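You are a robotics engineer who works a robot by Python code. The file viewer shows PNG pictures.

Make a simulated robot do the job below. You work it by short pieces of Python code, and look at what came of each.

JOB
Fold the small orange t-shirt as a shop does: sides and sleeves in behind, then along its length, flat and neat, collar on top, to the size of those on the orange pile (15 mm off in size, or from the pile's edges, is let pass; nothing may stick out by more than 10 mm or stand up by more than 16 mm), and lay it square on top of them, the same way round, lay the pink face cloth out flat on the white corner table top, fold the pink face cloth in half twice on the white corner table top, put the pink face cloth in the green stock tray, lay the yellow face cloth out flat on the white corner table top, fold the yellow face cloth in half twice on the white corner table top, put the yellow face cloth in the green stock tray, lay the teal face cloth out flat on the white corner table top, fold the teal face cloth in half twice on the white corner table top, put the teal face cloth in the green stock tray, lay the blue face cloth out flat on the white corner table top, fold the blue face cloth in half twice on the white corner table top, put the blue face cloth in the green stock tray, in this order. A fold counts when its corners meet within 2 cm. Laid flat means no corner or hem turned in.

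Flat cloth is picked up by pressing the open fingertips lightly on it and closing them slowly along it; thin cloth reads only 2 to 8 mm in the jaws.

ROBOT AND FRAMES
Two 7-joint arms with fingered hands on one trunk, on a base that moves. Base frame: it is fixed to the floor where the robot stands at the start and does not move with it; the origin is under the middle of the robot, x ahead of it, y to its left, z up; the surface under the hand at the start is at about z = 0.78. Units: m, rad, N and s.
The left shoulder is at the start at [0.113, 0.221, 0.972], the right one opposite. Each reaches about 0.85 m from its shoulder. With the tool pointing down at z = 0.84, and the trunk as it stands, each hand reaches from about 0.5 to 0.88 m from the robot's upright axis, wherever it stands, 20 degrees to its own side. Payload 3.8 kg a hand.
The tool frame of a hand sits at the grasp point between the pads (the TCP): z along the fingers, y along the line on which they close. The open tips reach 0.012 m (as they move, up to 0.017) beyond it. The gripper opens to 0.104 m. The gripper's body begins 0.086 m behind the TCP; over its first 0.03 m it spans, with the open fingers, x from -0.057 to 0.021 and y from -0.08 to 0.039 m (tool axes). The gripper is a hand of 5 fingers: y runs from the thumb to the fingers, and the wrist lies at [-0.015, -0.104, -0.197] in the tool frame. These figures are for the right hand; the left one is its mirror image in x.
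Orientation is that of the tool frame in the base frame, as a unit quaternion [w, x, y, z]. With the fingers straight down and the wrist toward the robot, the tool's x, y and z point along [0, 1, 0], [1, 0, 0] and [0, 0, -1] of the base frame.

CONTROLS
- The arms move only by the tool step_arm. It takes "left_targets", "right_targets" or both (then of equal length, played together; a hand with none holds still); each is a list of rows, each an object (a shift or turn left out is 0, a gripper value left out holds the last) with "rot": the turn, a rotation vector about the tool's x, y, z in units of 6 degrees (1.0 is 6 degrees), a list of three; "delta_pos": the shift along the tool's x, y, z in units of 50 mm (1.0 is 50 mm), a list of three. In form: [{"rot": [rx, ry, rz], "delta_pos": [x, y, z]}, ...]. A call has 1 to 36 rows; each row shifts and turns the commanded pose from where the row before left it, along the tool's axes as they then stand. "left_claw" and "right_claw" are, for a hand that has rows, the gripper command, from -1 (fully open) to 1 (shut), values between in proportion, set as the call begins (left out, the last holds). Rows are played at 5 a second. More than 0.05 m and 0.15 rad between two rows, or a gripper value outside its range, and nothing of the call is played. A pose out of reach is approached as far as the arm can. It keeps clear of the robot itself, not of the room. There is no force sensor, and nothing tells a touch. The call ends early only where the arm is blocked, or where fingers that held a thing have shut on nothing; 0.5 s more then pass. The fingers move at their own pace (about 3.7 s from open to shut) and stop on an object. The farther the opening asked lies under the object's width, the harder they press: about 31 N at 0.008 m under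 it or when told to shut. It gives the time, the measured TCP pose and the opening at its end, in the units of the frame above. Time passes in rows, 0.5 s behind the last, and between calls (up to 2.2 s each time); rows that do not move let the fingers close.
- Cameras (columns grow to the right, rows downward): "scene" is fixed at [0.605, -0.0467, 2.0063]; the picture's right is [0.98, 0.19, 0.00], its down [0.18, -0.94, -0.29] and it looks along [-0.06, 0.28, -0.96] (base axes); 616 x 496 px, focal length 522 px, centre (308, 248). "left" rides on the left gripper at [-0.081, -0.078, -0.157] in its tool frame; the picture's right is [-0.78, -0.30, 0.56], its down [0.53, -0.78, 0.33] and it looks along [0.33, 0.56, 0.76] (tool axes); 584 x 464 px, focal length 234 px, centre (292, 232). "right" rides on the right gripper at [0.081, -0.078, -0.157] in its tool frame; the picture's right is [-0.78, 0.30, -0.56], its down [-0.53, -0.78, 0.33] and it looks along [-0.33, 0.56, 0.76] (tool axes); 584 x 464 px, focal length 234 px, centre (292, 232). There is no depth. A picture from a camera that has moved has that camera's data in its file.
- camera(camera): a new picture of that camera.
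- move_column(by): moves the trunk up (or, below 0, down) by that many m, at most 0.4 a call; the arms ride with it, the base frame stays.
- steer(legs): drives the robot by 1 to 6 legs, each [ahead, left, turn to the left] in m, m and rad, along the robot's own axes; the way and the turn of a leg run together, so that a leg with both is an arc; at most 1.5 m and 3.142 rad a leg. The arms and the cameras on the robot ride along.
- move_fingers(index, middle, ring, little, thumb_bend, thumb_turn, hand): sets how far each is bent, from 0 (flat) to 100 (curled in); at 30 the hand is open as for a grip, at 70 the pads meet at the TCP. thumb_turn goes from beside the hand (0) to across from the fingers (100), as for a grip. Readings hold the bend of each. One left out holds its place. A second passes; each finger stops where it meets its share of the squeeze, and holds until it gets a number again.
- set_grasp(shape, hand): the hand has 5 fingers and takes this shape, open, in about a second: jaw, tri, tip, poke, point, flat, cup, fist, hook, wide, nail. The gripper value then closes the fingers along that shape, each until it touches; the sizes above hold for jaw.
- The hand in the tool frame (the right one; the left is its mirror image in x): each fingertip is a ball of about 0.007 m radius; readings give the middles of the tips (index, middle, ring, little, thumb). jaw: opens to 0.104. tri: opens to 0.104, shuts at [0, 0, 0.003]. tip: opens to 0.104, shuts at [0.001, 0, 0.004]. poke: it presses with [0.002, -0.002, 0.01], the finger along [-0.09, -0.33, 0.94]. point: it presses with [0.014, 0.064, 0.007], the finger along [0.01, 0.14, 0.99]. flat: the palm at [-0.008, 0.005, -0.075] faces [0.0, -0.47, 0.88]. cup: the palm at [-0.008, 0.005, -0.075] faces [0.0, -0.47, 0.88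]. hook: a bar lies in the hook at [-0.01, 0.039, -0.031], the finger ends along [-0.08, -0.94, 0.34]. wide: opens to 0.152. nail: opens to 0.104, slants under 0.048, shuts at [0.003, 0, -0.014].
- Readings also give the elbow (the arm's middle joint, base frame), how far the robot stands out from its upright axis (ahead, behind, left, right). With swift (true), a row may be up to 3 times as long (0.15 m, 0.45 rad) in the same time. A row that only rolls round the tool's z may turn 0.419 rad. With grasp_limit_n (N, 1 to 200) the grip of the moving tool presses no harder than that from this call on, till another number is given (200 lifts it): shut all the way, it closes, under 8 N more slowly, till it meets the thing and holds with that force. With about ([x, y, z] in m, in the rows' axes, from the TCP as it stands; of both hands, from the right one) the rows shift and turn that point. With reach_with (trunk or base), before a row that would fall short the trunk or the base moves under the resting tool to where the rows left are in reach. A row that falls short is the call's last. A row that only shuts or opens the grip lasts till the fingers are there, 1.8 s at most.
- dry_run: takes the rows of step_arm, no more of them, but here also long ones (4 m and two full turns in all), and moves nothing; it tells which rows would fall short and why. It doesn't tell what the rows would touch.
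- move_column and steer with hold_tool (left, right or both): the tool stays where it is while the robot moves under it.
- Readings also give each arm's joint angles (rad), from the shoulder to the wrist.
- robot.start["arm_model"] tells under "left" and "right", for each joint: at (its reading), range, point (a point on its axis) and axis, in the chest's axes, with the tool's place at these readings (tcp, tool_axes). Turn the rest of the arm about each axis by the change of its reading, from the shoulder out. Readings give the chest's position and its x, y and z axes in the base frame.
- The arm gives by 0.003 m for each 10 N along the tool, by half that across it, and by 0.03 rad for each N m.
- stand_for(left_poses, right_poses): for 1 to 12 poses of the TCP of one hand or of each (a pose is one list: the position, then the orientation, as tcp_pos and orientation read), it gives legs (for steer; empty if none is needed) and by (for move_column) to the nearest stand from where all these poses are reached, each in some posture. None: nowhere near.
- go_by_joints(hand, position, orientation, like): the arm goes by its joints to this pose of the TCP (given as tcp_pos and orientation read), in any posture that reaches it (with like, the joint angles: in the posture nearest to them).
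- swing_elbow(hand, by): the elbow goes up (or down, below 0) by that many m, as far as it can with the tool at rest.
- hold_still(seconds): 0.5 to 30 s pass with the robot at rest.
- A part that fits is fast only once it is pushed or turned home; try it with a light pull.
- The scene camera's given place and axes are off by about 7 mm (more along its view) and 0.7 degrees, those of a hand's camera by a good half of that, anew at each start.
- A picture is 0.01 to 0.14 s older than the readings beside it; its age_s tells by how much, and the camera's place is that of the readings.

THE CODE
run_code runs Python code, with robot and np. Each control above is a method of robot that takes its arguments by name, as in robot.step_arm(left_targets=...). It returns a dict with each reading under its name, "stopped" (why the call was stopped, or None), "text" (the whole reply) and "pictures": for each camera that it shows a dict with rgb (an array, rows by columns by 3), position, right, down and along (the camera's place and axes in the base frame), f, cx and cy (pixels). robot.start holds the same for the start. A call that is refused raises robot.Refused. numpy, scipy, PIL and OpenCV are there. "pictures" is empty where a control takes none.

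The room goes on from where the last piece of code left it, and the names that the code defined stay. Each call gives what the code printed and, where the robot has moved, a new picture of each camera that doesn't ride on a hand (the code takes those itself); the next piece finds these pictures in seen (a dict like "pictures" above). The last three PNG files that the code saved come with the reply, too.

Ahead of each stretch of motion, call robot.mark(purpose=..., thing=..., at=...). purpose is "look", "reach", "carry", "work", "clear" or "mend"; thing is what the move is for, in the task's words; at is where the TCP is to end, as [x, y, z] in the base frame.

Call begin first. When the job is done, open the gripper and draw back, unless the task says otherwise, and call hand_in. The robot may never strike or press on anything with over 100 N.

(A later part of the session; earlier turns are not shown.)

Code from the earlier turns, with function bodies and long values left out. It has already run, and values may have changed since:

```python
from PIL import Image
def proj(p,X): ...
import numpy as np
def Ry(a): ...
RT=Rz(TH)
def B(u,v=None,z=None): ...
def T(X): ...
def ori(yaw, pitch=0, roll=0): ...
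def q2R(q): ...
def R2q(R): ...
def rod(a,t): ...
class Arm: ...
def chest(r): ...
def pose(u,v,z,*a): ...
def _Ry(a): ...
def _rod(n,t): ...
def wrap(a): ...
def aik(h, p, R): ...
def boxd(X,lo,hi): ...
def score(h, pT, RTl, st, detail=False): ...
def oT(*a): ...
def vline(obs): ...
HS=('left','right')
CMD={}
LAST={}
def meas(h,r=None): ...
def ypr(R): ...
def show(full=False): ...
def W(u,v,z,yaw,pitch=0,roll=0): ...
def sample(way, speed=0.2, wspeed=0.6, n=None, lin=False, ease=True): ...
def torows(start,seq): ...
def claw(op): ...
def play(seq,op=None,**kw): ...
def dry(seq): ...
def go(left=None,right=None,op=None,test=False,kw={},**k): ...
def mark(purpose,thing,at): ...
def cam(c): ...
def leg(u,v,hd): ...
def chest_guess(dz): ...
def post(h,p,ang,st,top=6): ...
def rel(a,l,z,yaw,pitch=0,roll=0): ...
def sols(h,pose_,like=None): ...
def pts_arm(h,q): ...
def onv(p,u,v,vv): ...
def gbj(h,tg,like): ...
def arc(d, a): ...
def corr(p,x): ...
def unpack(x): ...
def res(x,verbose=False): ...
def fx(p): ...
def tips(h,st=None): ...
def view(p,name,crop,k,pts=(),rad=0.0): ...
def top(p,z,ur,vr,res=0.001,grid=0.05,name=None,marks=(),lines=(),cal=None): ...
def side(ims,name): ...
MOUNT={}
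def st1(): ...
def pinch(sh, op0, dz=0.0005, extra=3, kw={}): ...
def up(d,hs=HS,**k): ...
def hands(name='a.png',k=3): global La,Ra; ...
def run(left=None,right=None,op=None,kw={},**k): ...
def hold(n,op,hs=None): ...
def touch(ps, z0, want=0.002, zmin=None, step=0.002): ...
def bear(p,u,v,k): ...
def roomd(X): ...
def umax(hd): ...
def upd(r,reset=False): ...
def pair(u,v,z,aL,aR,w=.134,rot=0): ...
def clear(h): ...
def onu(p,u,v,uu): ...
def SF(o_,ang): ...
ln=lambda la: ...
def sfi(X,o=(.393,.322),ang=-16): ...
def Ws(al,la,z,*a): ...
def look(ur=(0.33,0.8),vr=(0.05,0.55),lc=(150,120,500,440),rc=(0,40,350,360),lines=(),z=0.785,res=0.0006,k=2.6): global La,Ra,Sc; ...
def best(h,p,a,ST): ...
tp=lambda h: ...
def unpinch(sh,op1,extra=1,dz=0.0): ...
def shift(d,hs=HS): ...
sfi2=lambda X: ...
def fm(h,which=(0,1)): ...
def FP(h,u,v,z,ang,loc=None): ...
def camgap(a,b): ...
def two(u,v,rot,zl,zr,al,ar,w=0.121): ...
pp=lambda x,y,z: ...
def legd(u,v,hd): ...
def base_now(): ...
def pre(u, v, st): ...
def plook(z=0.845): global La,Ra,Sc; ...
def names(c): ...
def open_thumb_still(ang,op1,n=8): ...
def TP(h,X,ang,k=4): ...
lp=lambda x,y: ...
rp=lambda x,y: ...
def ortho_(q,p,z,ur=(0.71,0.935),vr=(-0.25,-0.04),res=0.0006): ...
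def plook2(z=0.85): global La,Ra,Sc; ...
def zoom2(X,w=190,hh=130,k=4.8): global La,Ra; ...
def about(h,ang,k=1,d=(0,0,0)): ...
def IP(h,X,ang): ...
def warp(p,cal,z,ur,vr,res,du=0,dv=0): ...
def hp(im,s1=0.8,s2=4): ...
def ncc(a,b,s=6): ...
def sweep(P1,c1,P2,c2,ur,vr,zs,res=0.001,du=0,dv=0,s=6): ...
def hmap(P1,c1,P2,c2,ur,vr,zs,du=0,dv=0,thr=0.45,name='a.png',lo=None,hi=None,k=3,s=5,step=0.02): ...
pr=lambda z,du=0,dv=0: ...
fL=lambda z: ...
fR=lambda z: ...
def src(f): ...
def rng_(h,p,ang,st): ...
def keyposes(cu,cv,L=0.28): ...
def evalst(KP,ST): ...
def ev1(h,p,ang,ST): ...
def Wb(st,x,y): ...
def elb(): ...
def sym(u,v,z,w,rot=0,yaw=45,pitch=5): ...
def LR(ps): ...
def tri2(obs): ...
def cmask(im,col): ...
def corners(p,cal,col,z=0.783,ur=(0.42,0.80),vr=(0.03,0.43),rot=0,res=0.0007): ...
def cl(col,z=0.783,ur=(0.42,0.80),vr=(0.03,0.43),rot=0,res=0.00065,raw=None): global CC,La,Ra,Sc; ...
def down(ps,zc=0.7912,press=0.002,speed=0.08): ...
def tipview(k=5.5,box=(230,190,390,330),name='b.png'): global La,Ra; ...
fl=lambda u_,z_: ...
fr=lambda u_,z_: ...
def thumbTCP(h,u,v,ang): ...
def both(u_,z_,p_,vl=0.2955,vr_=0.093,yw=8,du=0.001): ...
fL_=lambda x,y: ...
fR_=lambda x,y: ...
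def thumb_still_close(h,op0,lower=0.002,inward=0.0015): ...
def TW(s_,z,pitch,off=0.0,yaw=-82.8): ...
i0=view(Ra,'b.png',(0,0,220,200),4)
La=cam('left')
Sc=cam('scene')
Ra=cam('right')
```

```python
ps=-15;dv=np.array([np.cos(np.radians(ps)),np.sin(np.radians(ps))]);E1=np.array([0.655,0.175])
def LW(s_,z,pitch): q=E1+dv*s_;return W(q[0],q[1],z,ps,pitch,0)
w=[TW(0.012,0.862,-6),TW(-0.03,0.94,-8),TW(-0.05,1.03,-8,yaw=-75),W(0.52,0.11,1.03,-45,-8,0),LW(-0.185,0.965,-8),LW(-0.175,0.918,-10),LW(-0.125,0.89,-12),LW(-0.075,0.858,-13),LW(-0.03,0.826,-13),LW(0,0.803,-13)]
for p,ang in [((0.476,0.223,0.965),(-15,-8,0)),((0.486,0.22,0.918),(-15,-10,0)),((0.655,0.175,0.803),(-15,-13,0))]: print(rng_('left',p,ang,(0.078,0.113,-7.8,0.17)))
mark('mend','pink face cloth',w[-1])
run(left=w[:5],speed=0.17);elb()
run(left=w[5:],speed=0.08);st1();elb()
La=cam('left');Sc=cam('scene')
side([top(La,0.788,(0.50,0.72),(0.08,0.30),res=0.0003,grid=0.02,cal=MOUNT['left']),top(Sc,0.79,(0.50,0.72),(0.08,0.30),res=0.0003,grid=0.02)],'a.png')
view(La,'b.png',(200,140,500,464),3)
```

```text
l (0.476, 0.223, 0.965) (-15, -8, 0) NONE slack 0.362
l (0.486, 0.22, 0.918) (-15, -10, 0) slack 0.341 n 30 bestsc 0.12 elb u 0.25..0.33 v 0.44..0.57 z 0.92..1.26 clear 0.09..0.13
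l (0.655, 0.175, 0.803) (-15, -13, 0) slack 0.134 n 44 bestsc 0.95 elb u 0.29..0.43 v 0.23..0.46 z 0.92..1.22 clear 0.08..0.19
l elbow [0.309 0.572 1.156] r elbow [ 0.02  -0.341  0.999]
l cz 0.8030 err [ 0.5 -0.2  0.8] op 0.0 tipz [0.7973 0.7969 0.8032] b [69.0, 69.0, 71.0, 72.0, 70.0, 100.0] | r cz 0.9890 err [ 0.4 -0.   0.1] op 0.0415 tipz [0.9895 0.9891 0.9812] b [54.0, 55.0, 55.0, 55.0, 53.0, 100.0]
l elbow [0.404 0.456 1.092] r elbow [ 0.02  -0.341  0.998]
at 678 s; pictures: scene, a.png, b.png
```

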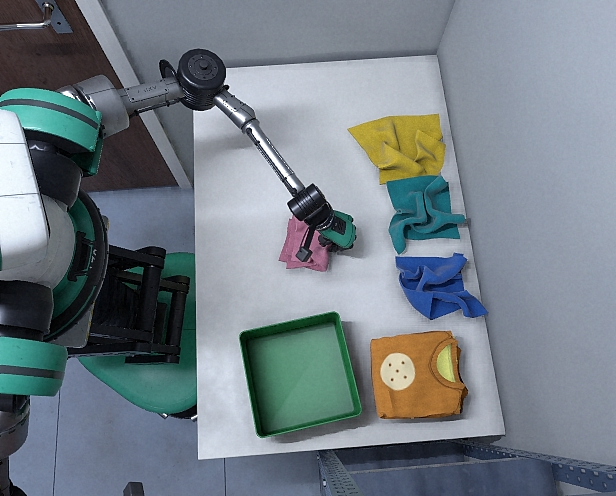

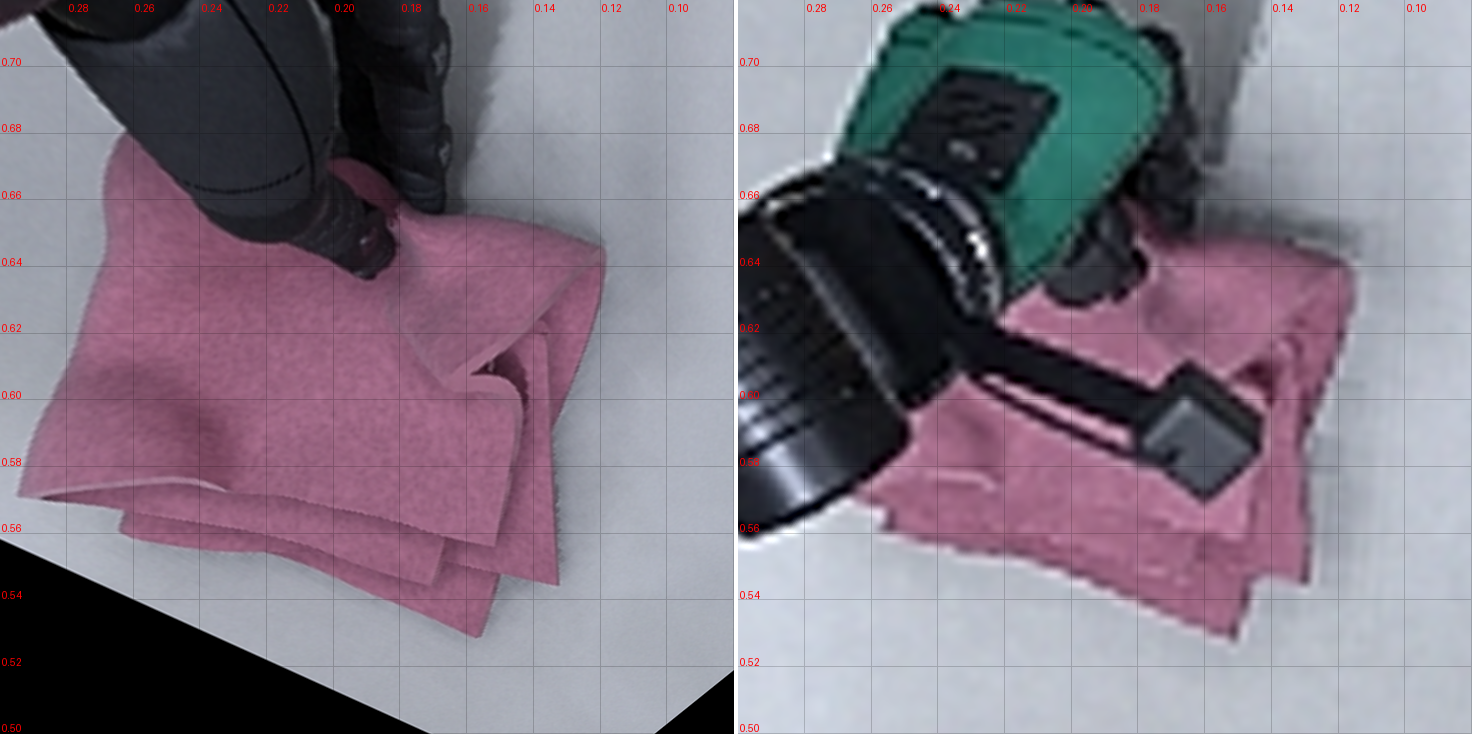

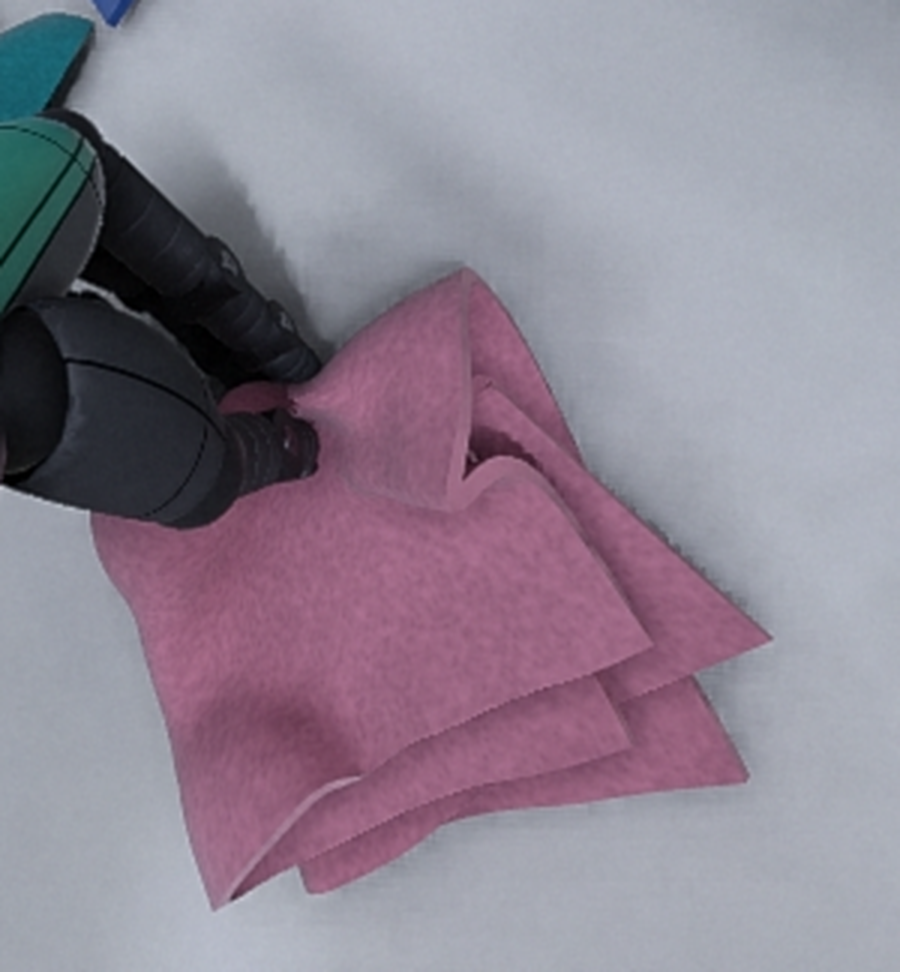

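```python
p,Rm=CMD['left'];y=Rm[:,1].copy();y[2]=0;y/=np.linalg.norm(y);d=y*0.012+np.array([0,0,0.012]);n=7
mark('mend','pink face cloth',W(0.575,0.215,0.86,-15,15,0))
play({'left':[(p+d*min(1,(i+1)/n),Rm) for i in range(n)]},{'left':0.04})
run(left=[W(0.65,0.185,0.85,-15,-3,0),W(0.565,0.215,0.86,-15,15,0)],speed=0.12);st1();elb()
La=cam('left');Sc=cam('scene')
side([top(La,0.788,(0.50,0.72),(0.08,0.30),res=0.0003,grid=0.02,cal=MOUNT['left']),top(Sc,0.79,(0.50,0.72),(0.08,0.30),res=0.0003,grid=0.02)],'a.png')
view(La,'b.png',(180,130,480,400),3.5)
```

```text
l cz 0.8600 err [ 0.7 -0.2 -0.7] op 0.0398 tipz [0.8627 0.8624 0.8495] b [55.0, 54.0, 55.0, 55.0, 55.0, 100.0] | r cz 0.9890 err [ 0.4 -0.   0.1] op 0.0415 tipz [0.9895 0.9891 0.9812] b [54.0, 55.0, 55.0, 55.0, 53.0, 100.0]
l elbow [0.307 0.565 1.108] r elbow [ 0.02  -0.341  0.999]
at 682 s; pictures: scene, a.png, b.png
```

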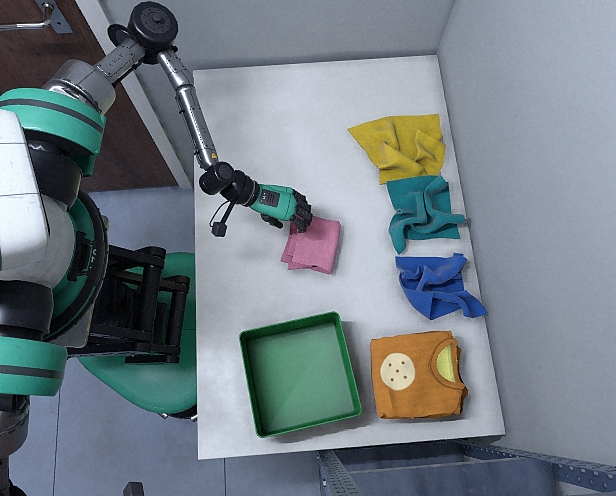

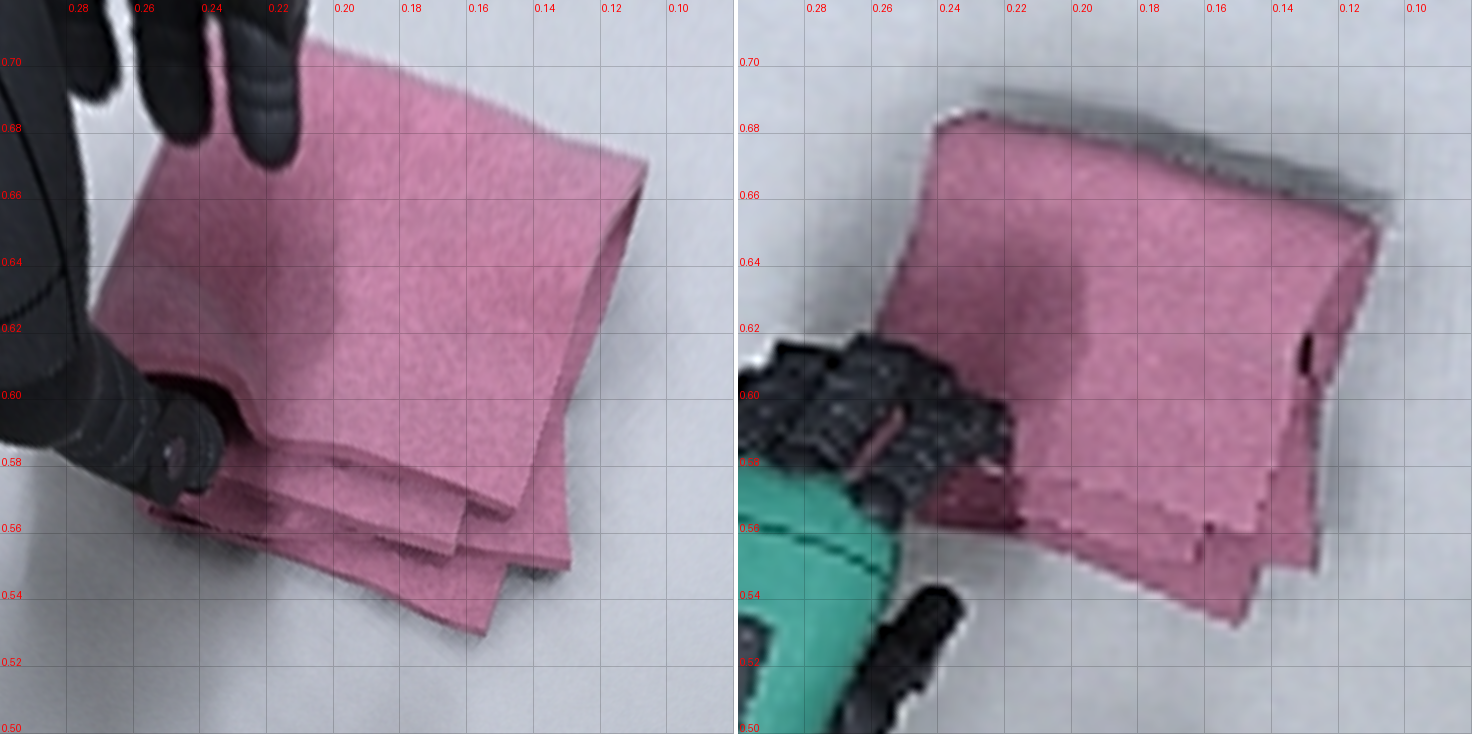

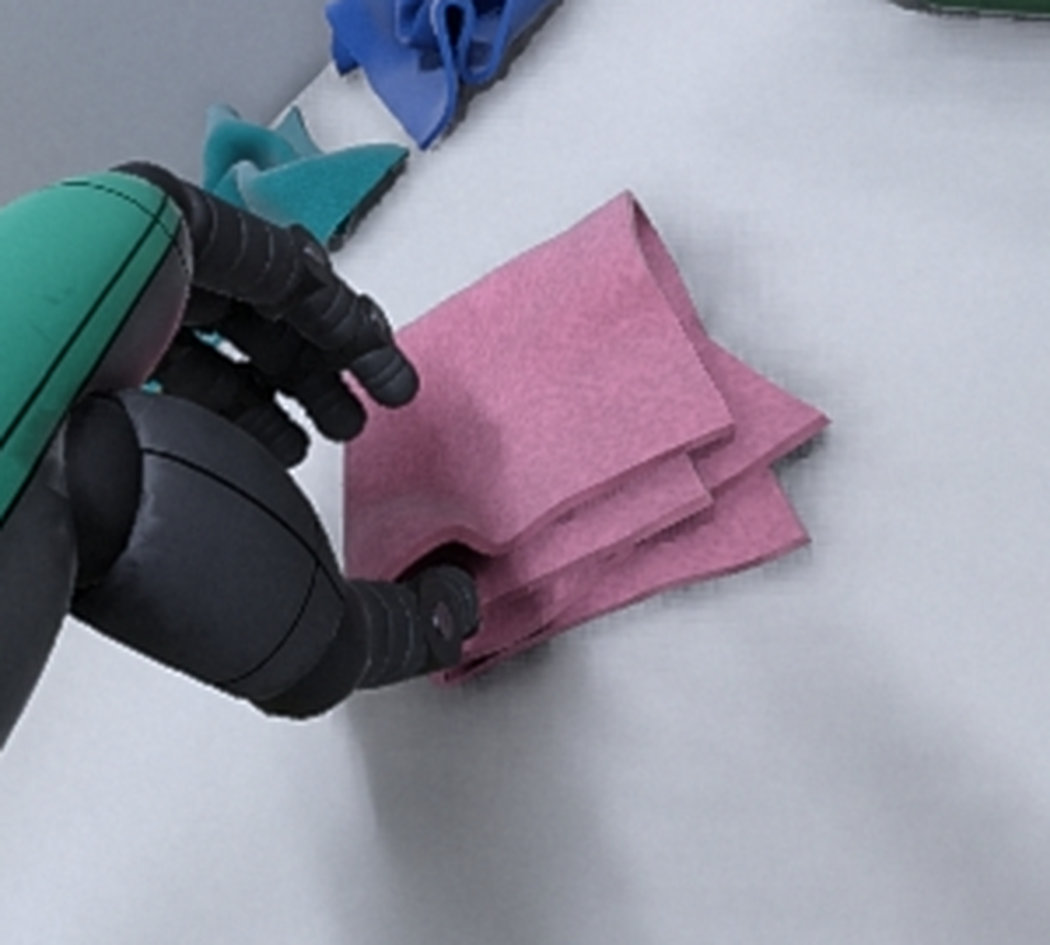

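```python
aS=(-15,20,0)
def TH_(h,X,ang):
    p,Rm=TP(h,X,ang);return p-ERR[h],Rm
ERR={h:meas(h)[0]-CMD[h][0] for h in HS}
run(left=[TH_('left',(0.544,0.212,0.812),aS),TH_('left',(0.546,0.211,0.7945),aS)],speed=0.09);ERR={h:meas(h)[0]-CMD[h][0] for h in HS};print((tips('left')@RT).round(4)[4])
run(left=[TH_('left',X,aS) for X in [(0.559,0.208,0.7945),(0.567,0.206,0.801),(0.572,0.2045,0.813),(0.576,0.2035,0.821)]],speed=0.035);st1();elb()
La=cam('left');Sc=cam('scene')
side([view(La,'b.png',(240,200,400,340),6),top(Sc,0.79,(0.50,0.72),(0.08,0.30),res=0.0003,grid=0.02)],'b.png')
```

```text
[0.5466 0.2106 0.7954]
l cz 0.8329 err [ 1.3 -0.  -0.3] op 0.0398 tipz [0.8384 0.8382 0.8205] b [55.0, 54.0, 55.0, 55.0, 55.0, 100.0] | r cz 0.9890 err [0.4 0.1 0.1] op 0.0415 tipz [0.9895 0.9891 0.9812] b [54.0, 55.0, 55.0, 55.0, 53.0, 100.0]
l elbow [0.327 0.545 1.085] r elbow [ 0.02  -0.341  0.998]
at 686 s; pictures: scene, b.png
```

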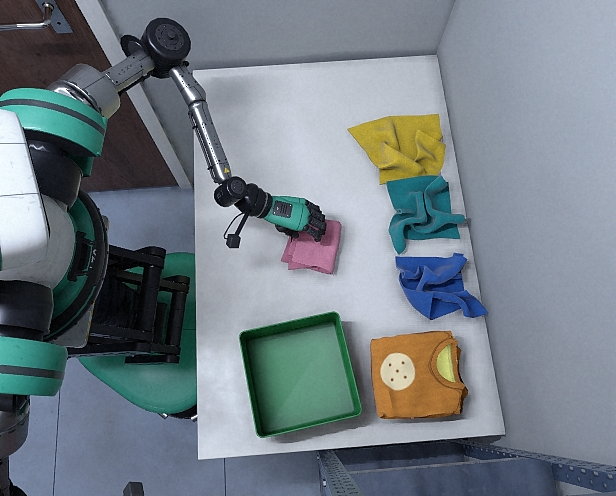

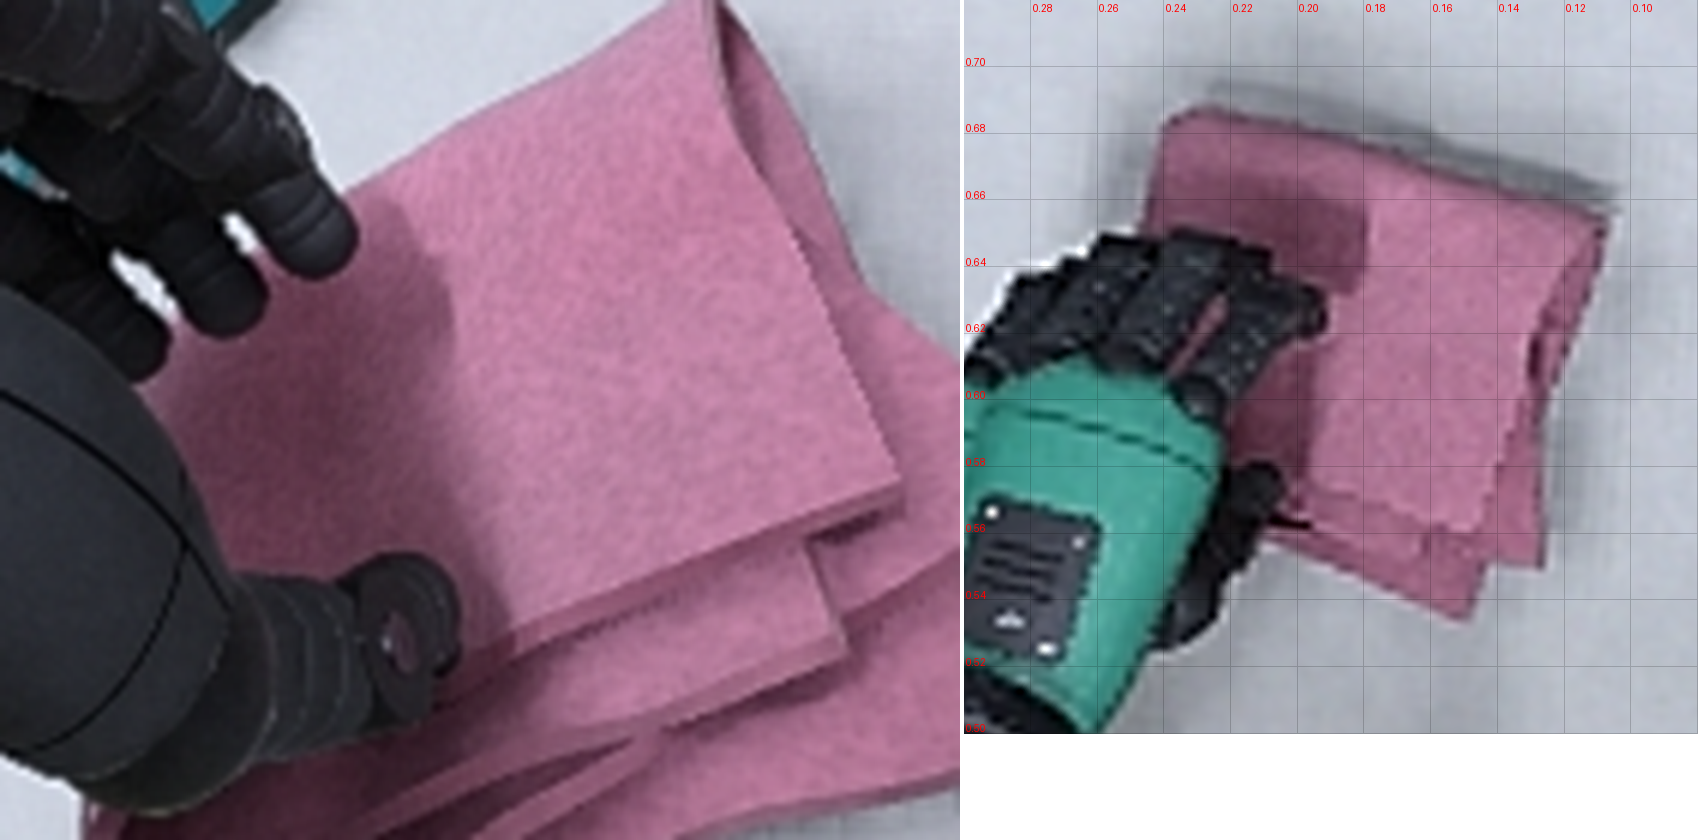

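```python
print(T(La['position']))
side([top(La,z,(0.52,0.62),(0.12,0.27),res=0.00017,grid=0.01,cal=MOUNT['left']) for z in (0.786,0.793)],'a.png')
side([view(La,'b.png',(220,240,420,400),5),top(Sc,0.79,(0.52,0.62),(0.12,0.27),res=0.00017,grid=0.01)],'b.png')
```

```text
[0.45707207 0.15135761 0.954     ]
at 686 s; pictures: a.png, b.png
```

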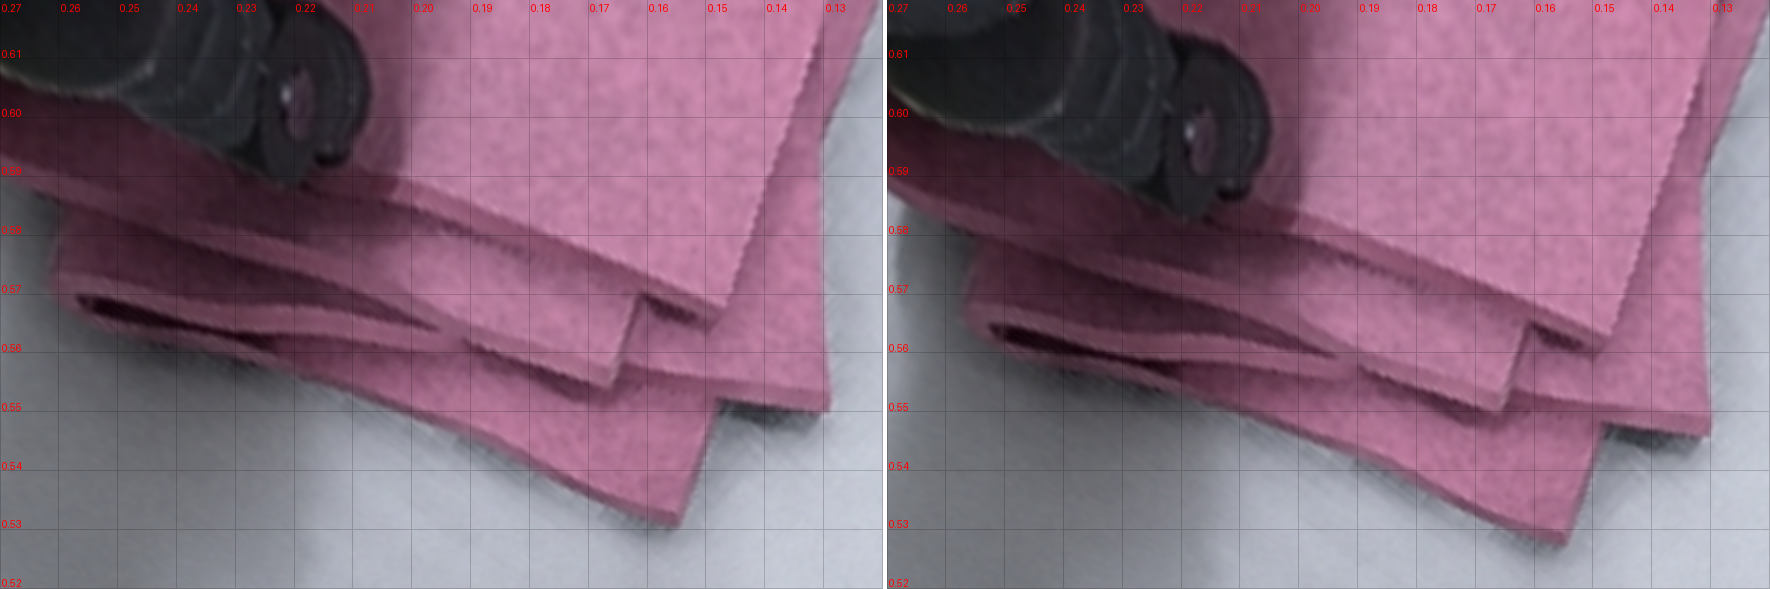

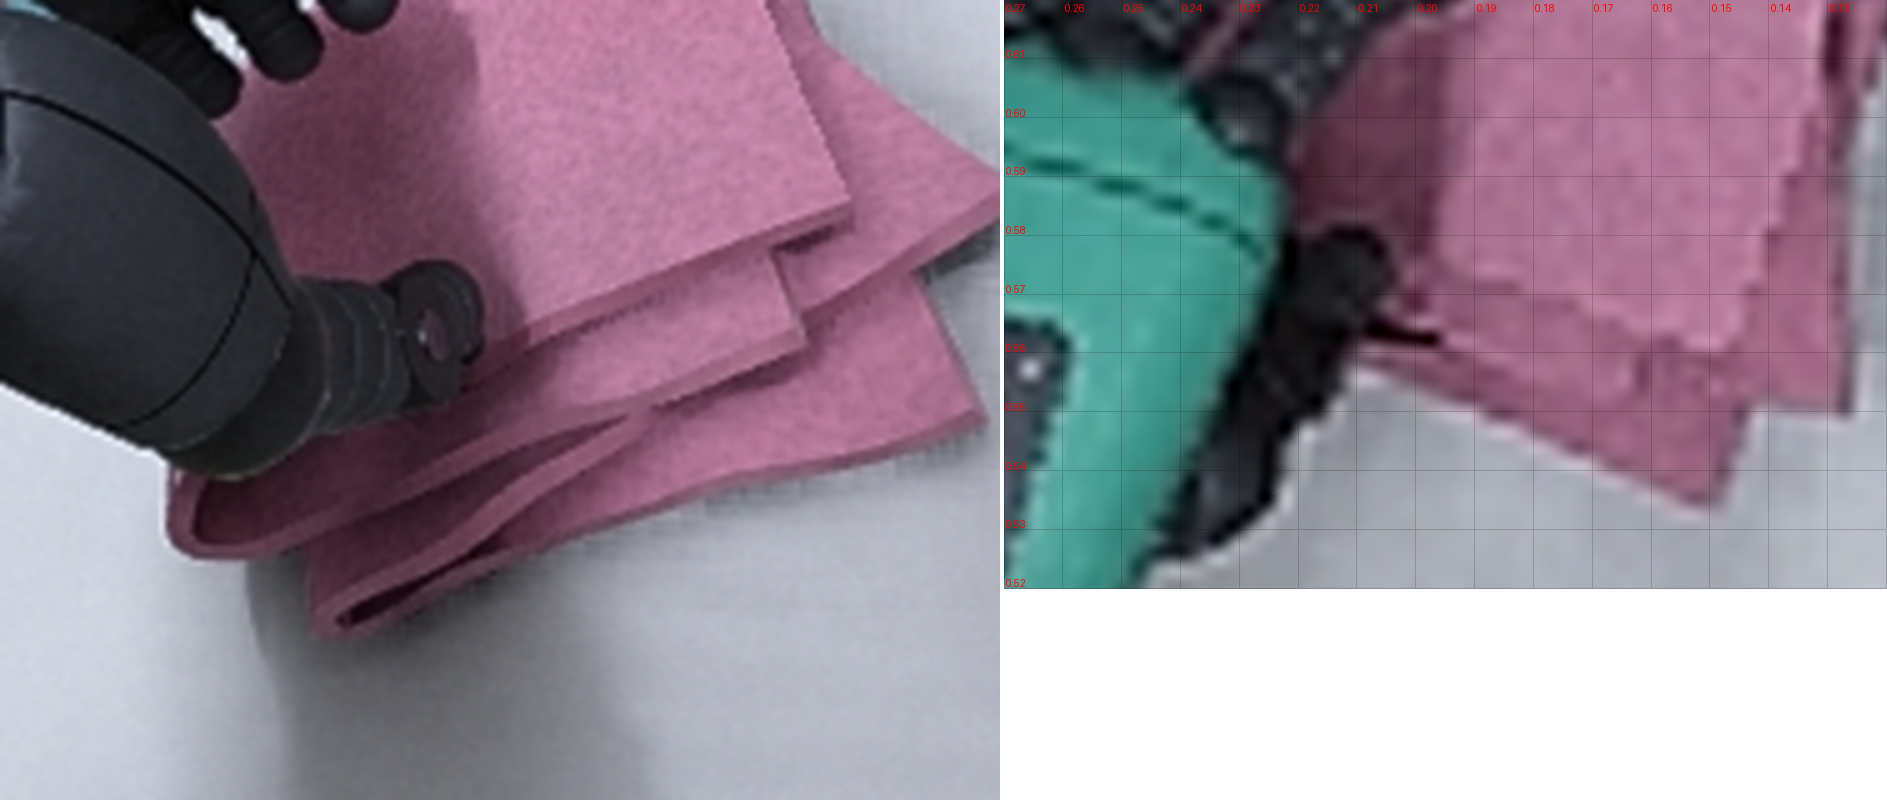

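```python
aS=(-15,5,0)
p,Rm=CMD['left']
run(left=[TH_('left',(0.556,0.203,0.822),(-15,12,0)),TH_('left',(0.561,0.199,0.812),aS)],speed=0.04,op={'left':0.06})
ERR={h:meas(h)[0]-CMD[h][0] for h in HS};print((tips('left')@RT).round(4))
run(left=[TH_('left',(0.552,0.201,0.7935),aS)],speed=0.05);st1();print((tips('left')@RT).round(4))
La=cam('left');i0=view(La,'b.png',(220,210,400,370),5)
b0=LAST['left_bend'][4];upd(robot.move_fingers(hand='left',thumb_bend=b0+13));st1();print((tips('left')@RT).round(4))
La=cam('left');side([i0,view(La,'b.png',(220,210,400,370),5)],'b.png')
```

```text
[[0.6208 0.1774 0.8157]
 [0.6255 0.1927 0.8165]
 [0.6298 0.2086 0.8206]
 [0.6342 0.2243 0.8329]
 [0.5516 0.2019 0.8103]]
l cz 0.8001 err [ 1.2 -0.3  0.1] op 0.0595 tipz [0.7987 0.7995 0.7933] b [47.0, 47.0, 47.0, 47.0, 47.0, 100.0] | r cz 0.9890 err [0.4 0.1 0.1] op 0.0415 tipz [0.9895 0.9891 0.9812] b [54.0, 55.0, 55.0, 55.0, 53.0, 100.0]
[[0.6217 0.1761 0.7987]
 [0.6263 0.1914 0.7995]
 [0.6307 0.2074 0.8036]
 [0.6351 0.223  0.8159]
 [0.5525 0.2006 0.7933]]
l cz 0.8001 err [ 1.1 -0.1  0.6] op 0.0435 tipz [0.7992 0.8001 0.7964] b [47.0, 47.0, 47.0, 47.0, 54.0, 100.0] | r cz 0.9890 err [0.3 0.  0.1] op 0.0415 tipz [0.9896 0.9891 0.9812] b [54.0, 55.0, 55.0, 55.0, 53.0, 100.0]
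[[0.6216 0.1764 0.7992]
 [0.6262 0.1917 0.8001]
 [0.6306 0.2076 0.8042]
 [0.6349 0.2232 0.8165]
 [0.5661 0.1946 0.7964]]
at 689 s; pictures: scene, b.png
```

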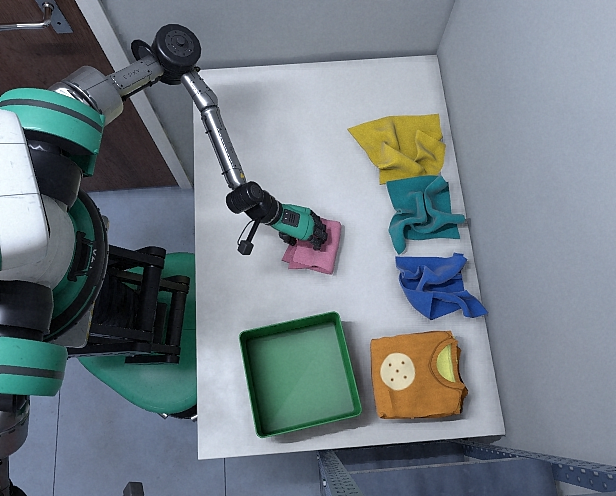

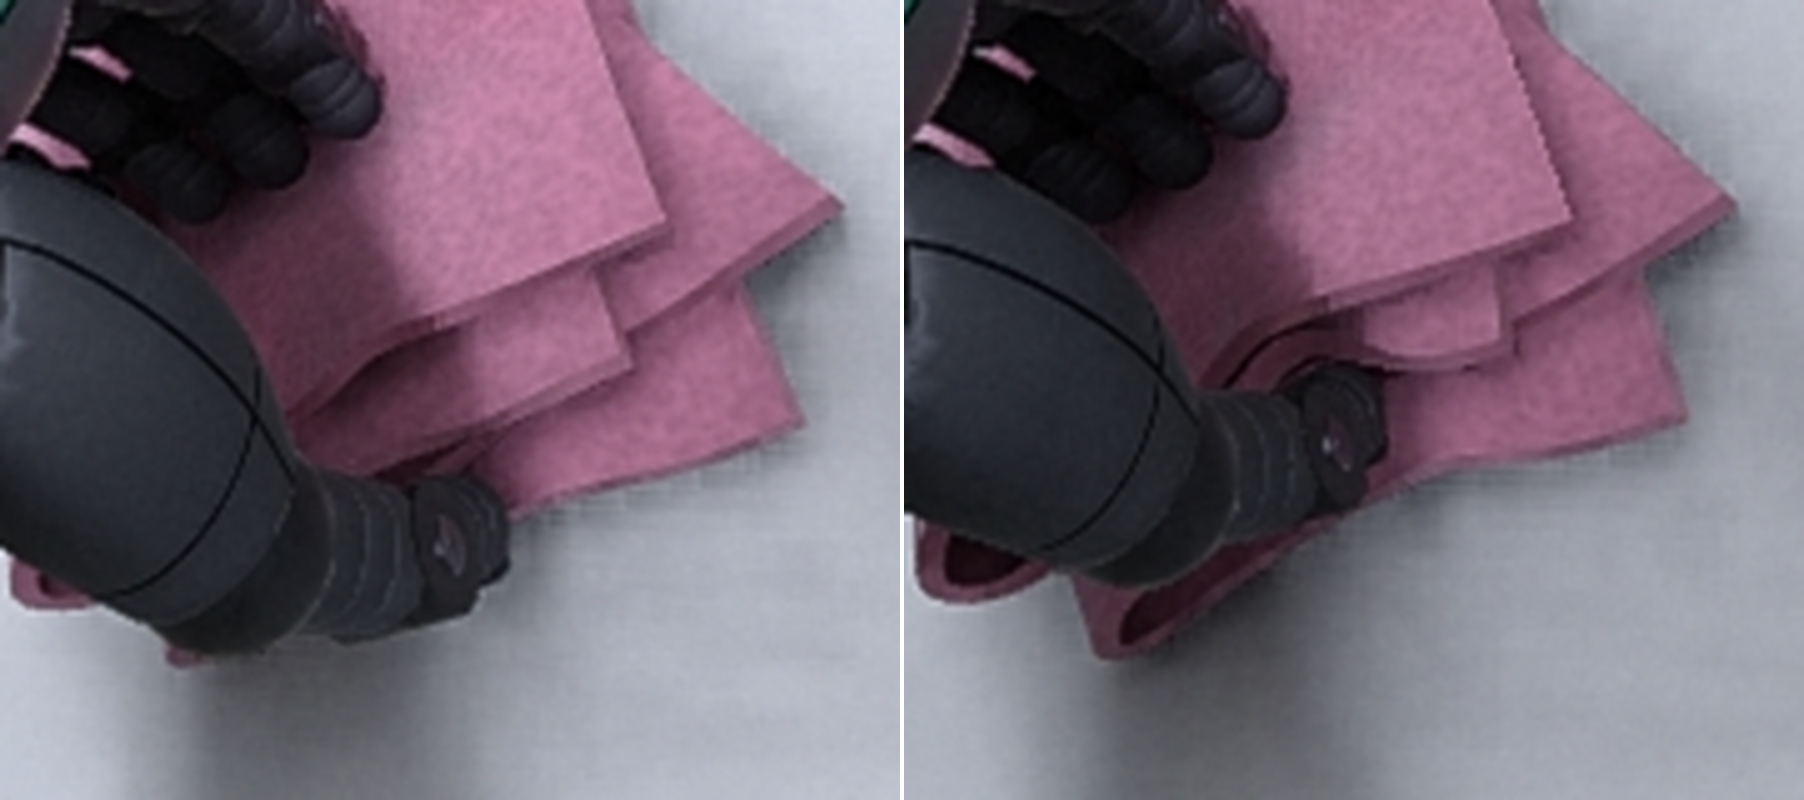

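```python
La=cam('left');Sc=cam('scene');Ra=cam('right');a=proj(corr(Ra,MOUNT['right']),CMD['left'][0]).astype(int);print(a)
im=view(La,'b.png',(215,240,375,360),8);arr=(255*(np.asarray(im)/255.)**0.6).astype(np.uint8);Image.fromarray(arr).save('b.png')
top(Sc,0.79,(0.52,0.62),(0.12,0.29),res=0.00017,grid=0.01,name='a.png')
```

```text
[-35  -5]
at 689 s; pictures: b.png, a.png
```

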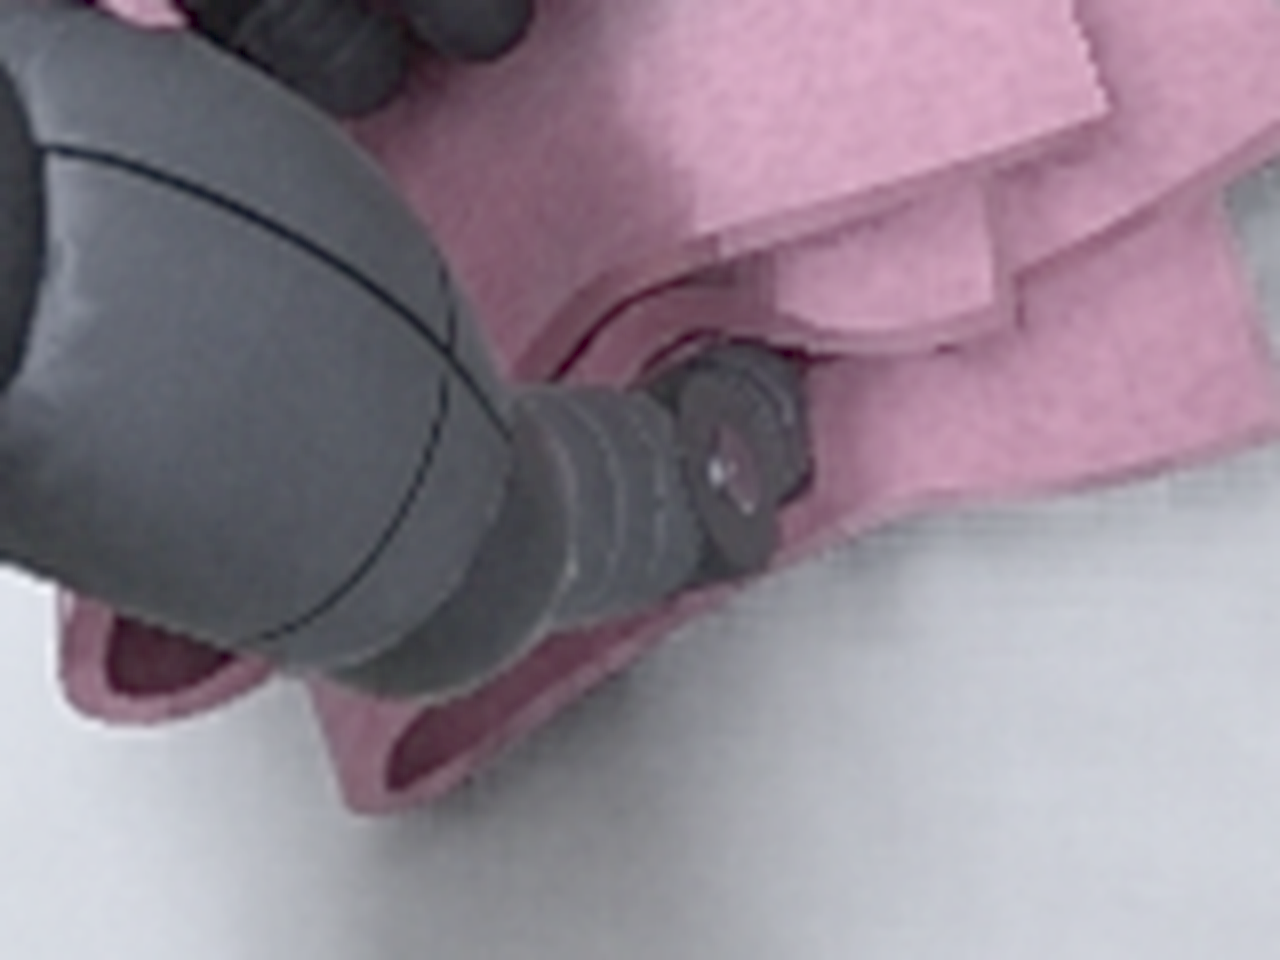

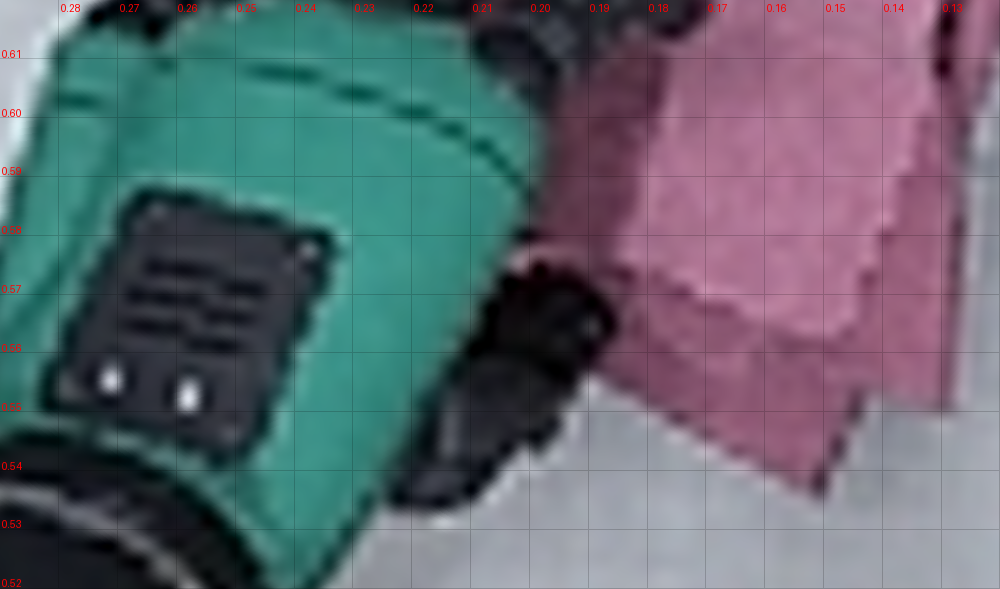

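```python
ERR={h:meas(h)[0]-CMD[h][0] for h in HS}
run(left=[TH_('left',(0.564,0.195,0.803),(-15,9,0)),TH_('left',(0.570,0.1935,0.807),(-15,13,0)),TH_('left',(0.580,0.191,0.808),(-15,15,0))],speed=0.03);st1();print((tips('left')@RT).round(4))
La=cam('left');im=view(La,'b.png',(215,220,395,360),7);arr=(255*(np.asarray(im)/255.)**0.7).astype(np.uint8);Image.fromarray(arr).save('b.png')
```

```text
l cz 0.8153 err [ 0.7  0.1 -0.7] op 0.0433 tipz [0.8194 0.8204 0.8061] b [47.0, 47.0, 47.0, 47.0, 60.0, 100.0] | r cz 0.9890 err [ 0.4 -0.   0. ] op 0.0415 tipz [0.9895 0.989  0.9811] b [54.0, 55.0, 55.0, 55.0, 53.0, 100.0]
[[0.6338 0.1732 0.8194]
 [0.6383 0.1886 0.8204]
 [0.642  0.2047 0.8246]
 [0.6443 0.2208 0.8369]
 [0.5801 0.1917 0.8061]]
at 690 s; pictures: scene, b.png
```

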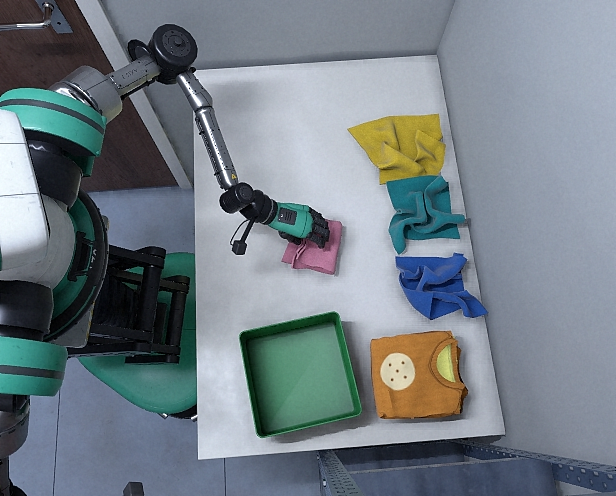

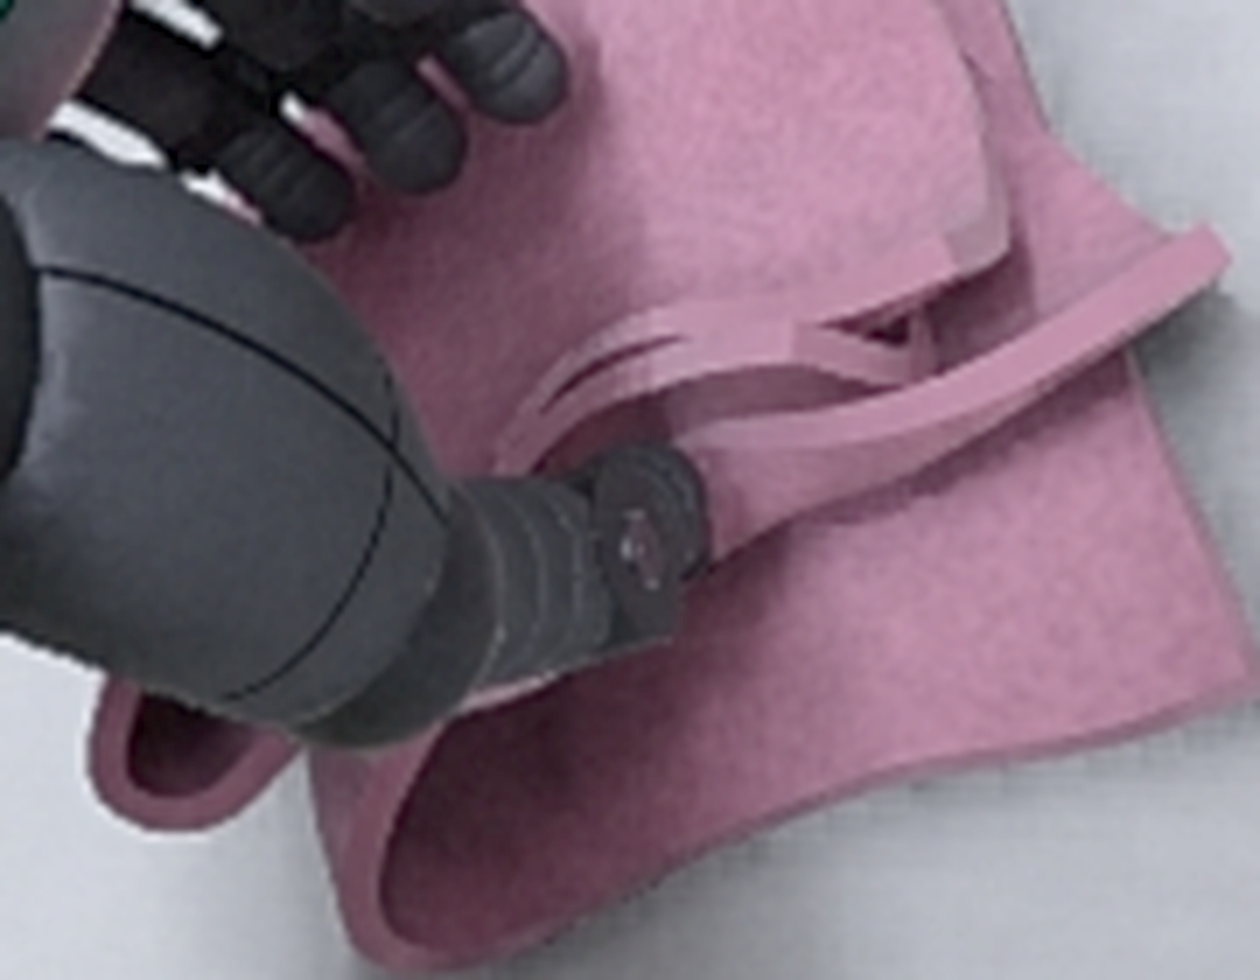

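```python
run(**shift([[-0.003,0.001,0.003],[-0.007,0.002,0.0035]],('left',)),speed=0.02);print((tips('left')@RT).round(4)[4])
La=cam('left');im=view(La,'b.png',(215,220,395,360),7);arr=(255*(np.asarray(im)/255.)**0.7).astype(np.uint8);Image.fromarray(arr).save('b.png')
```

```text
[0.5739 0.1941 0.81  ]
at 691 s; pictures: scene, b.png
```

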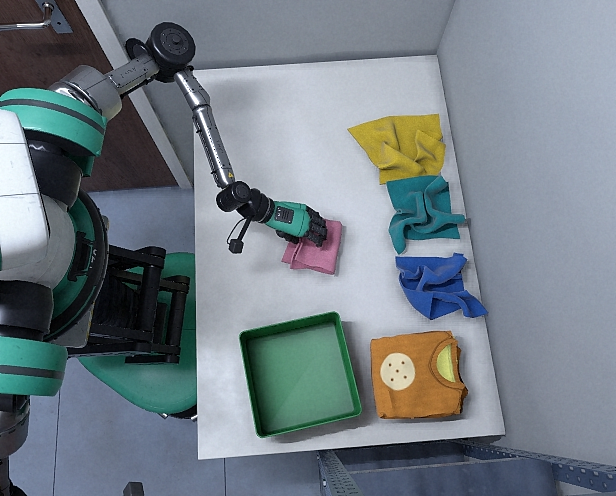

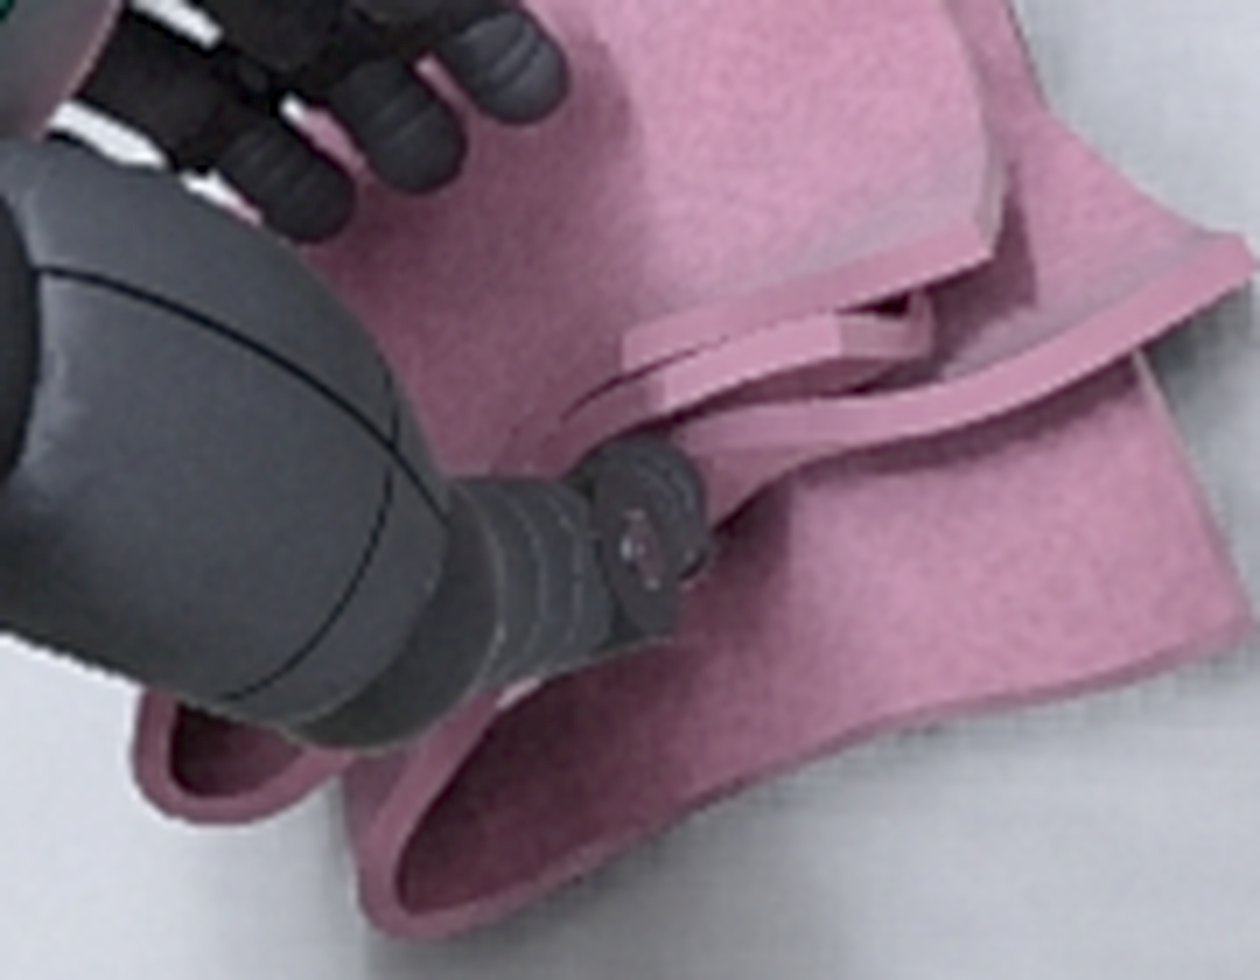

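```python
run(**shift([[-0.001,0.0,0.003],[-0.002,0.0,0.005]],('left',)),speed=0.02);print((tips('left')@RT).round(4)[4])
La=cam('left');im=view(La,'b.png',(215,220,395,360),7);arr=(255*(np.asarray(im)/255.)**0.7).astype(np.uint8);Image.fromarray(arr).save('b.png')
```

```text
[0.5713 0.1934 0.815 ]
at 692 s; pictures: scene, b.png
```

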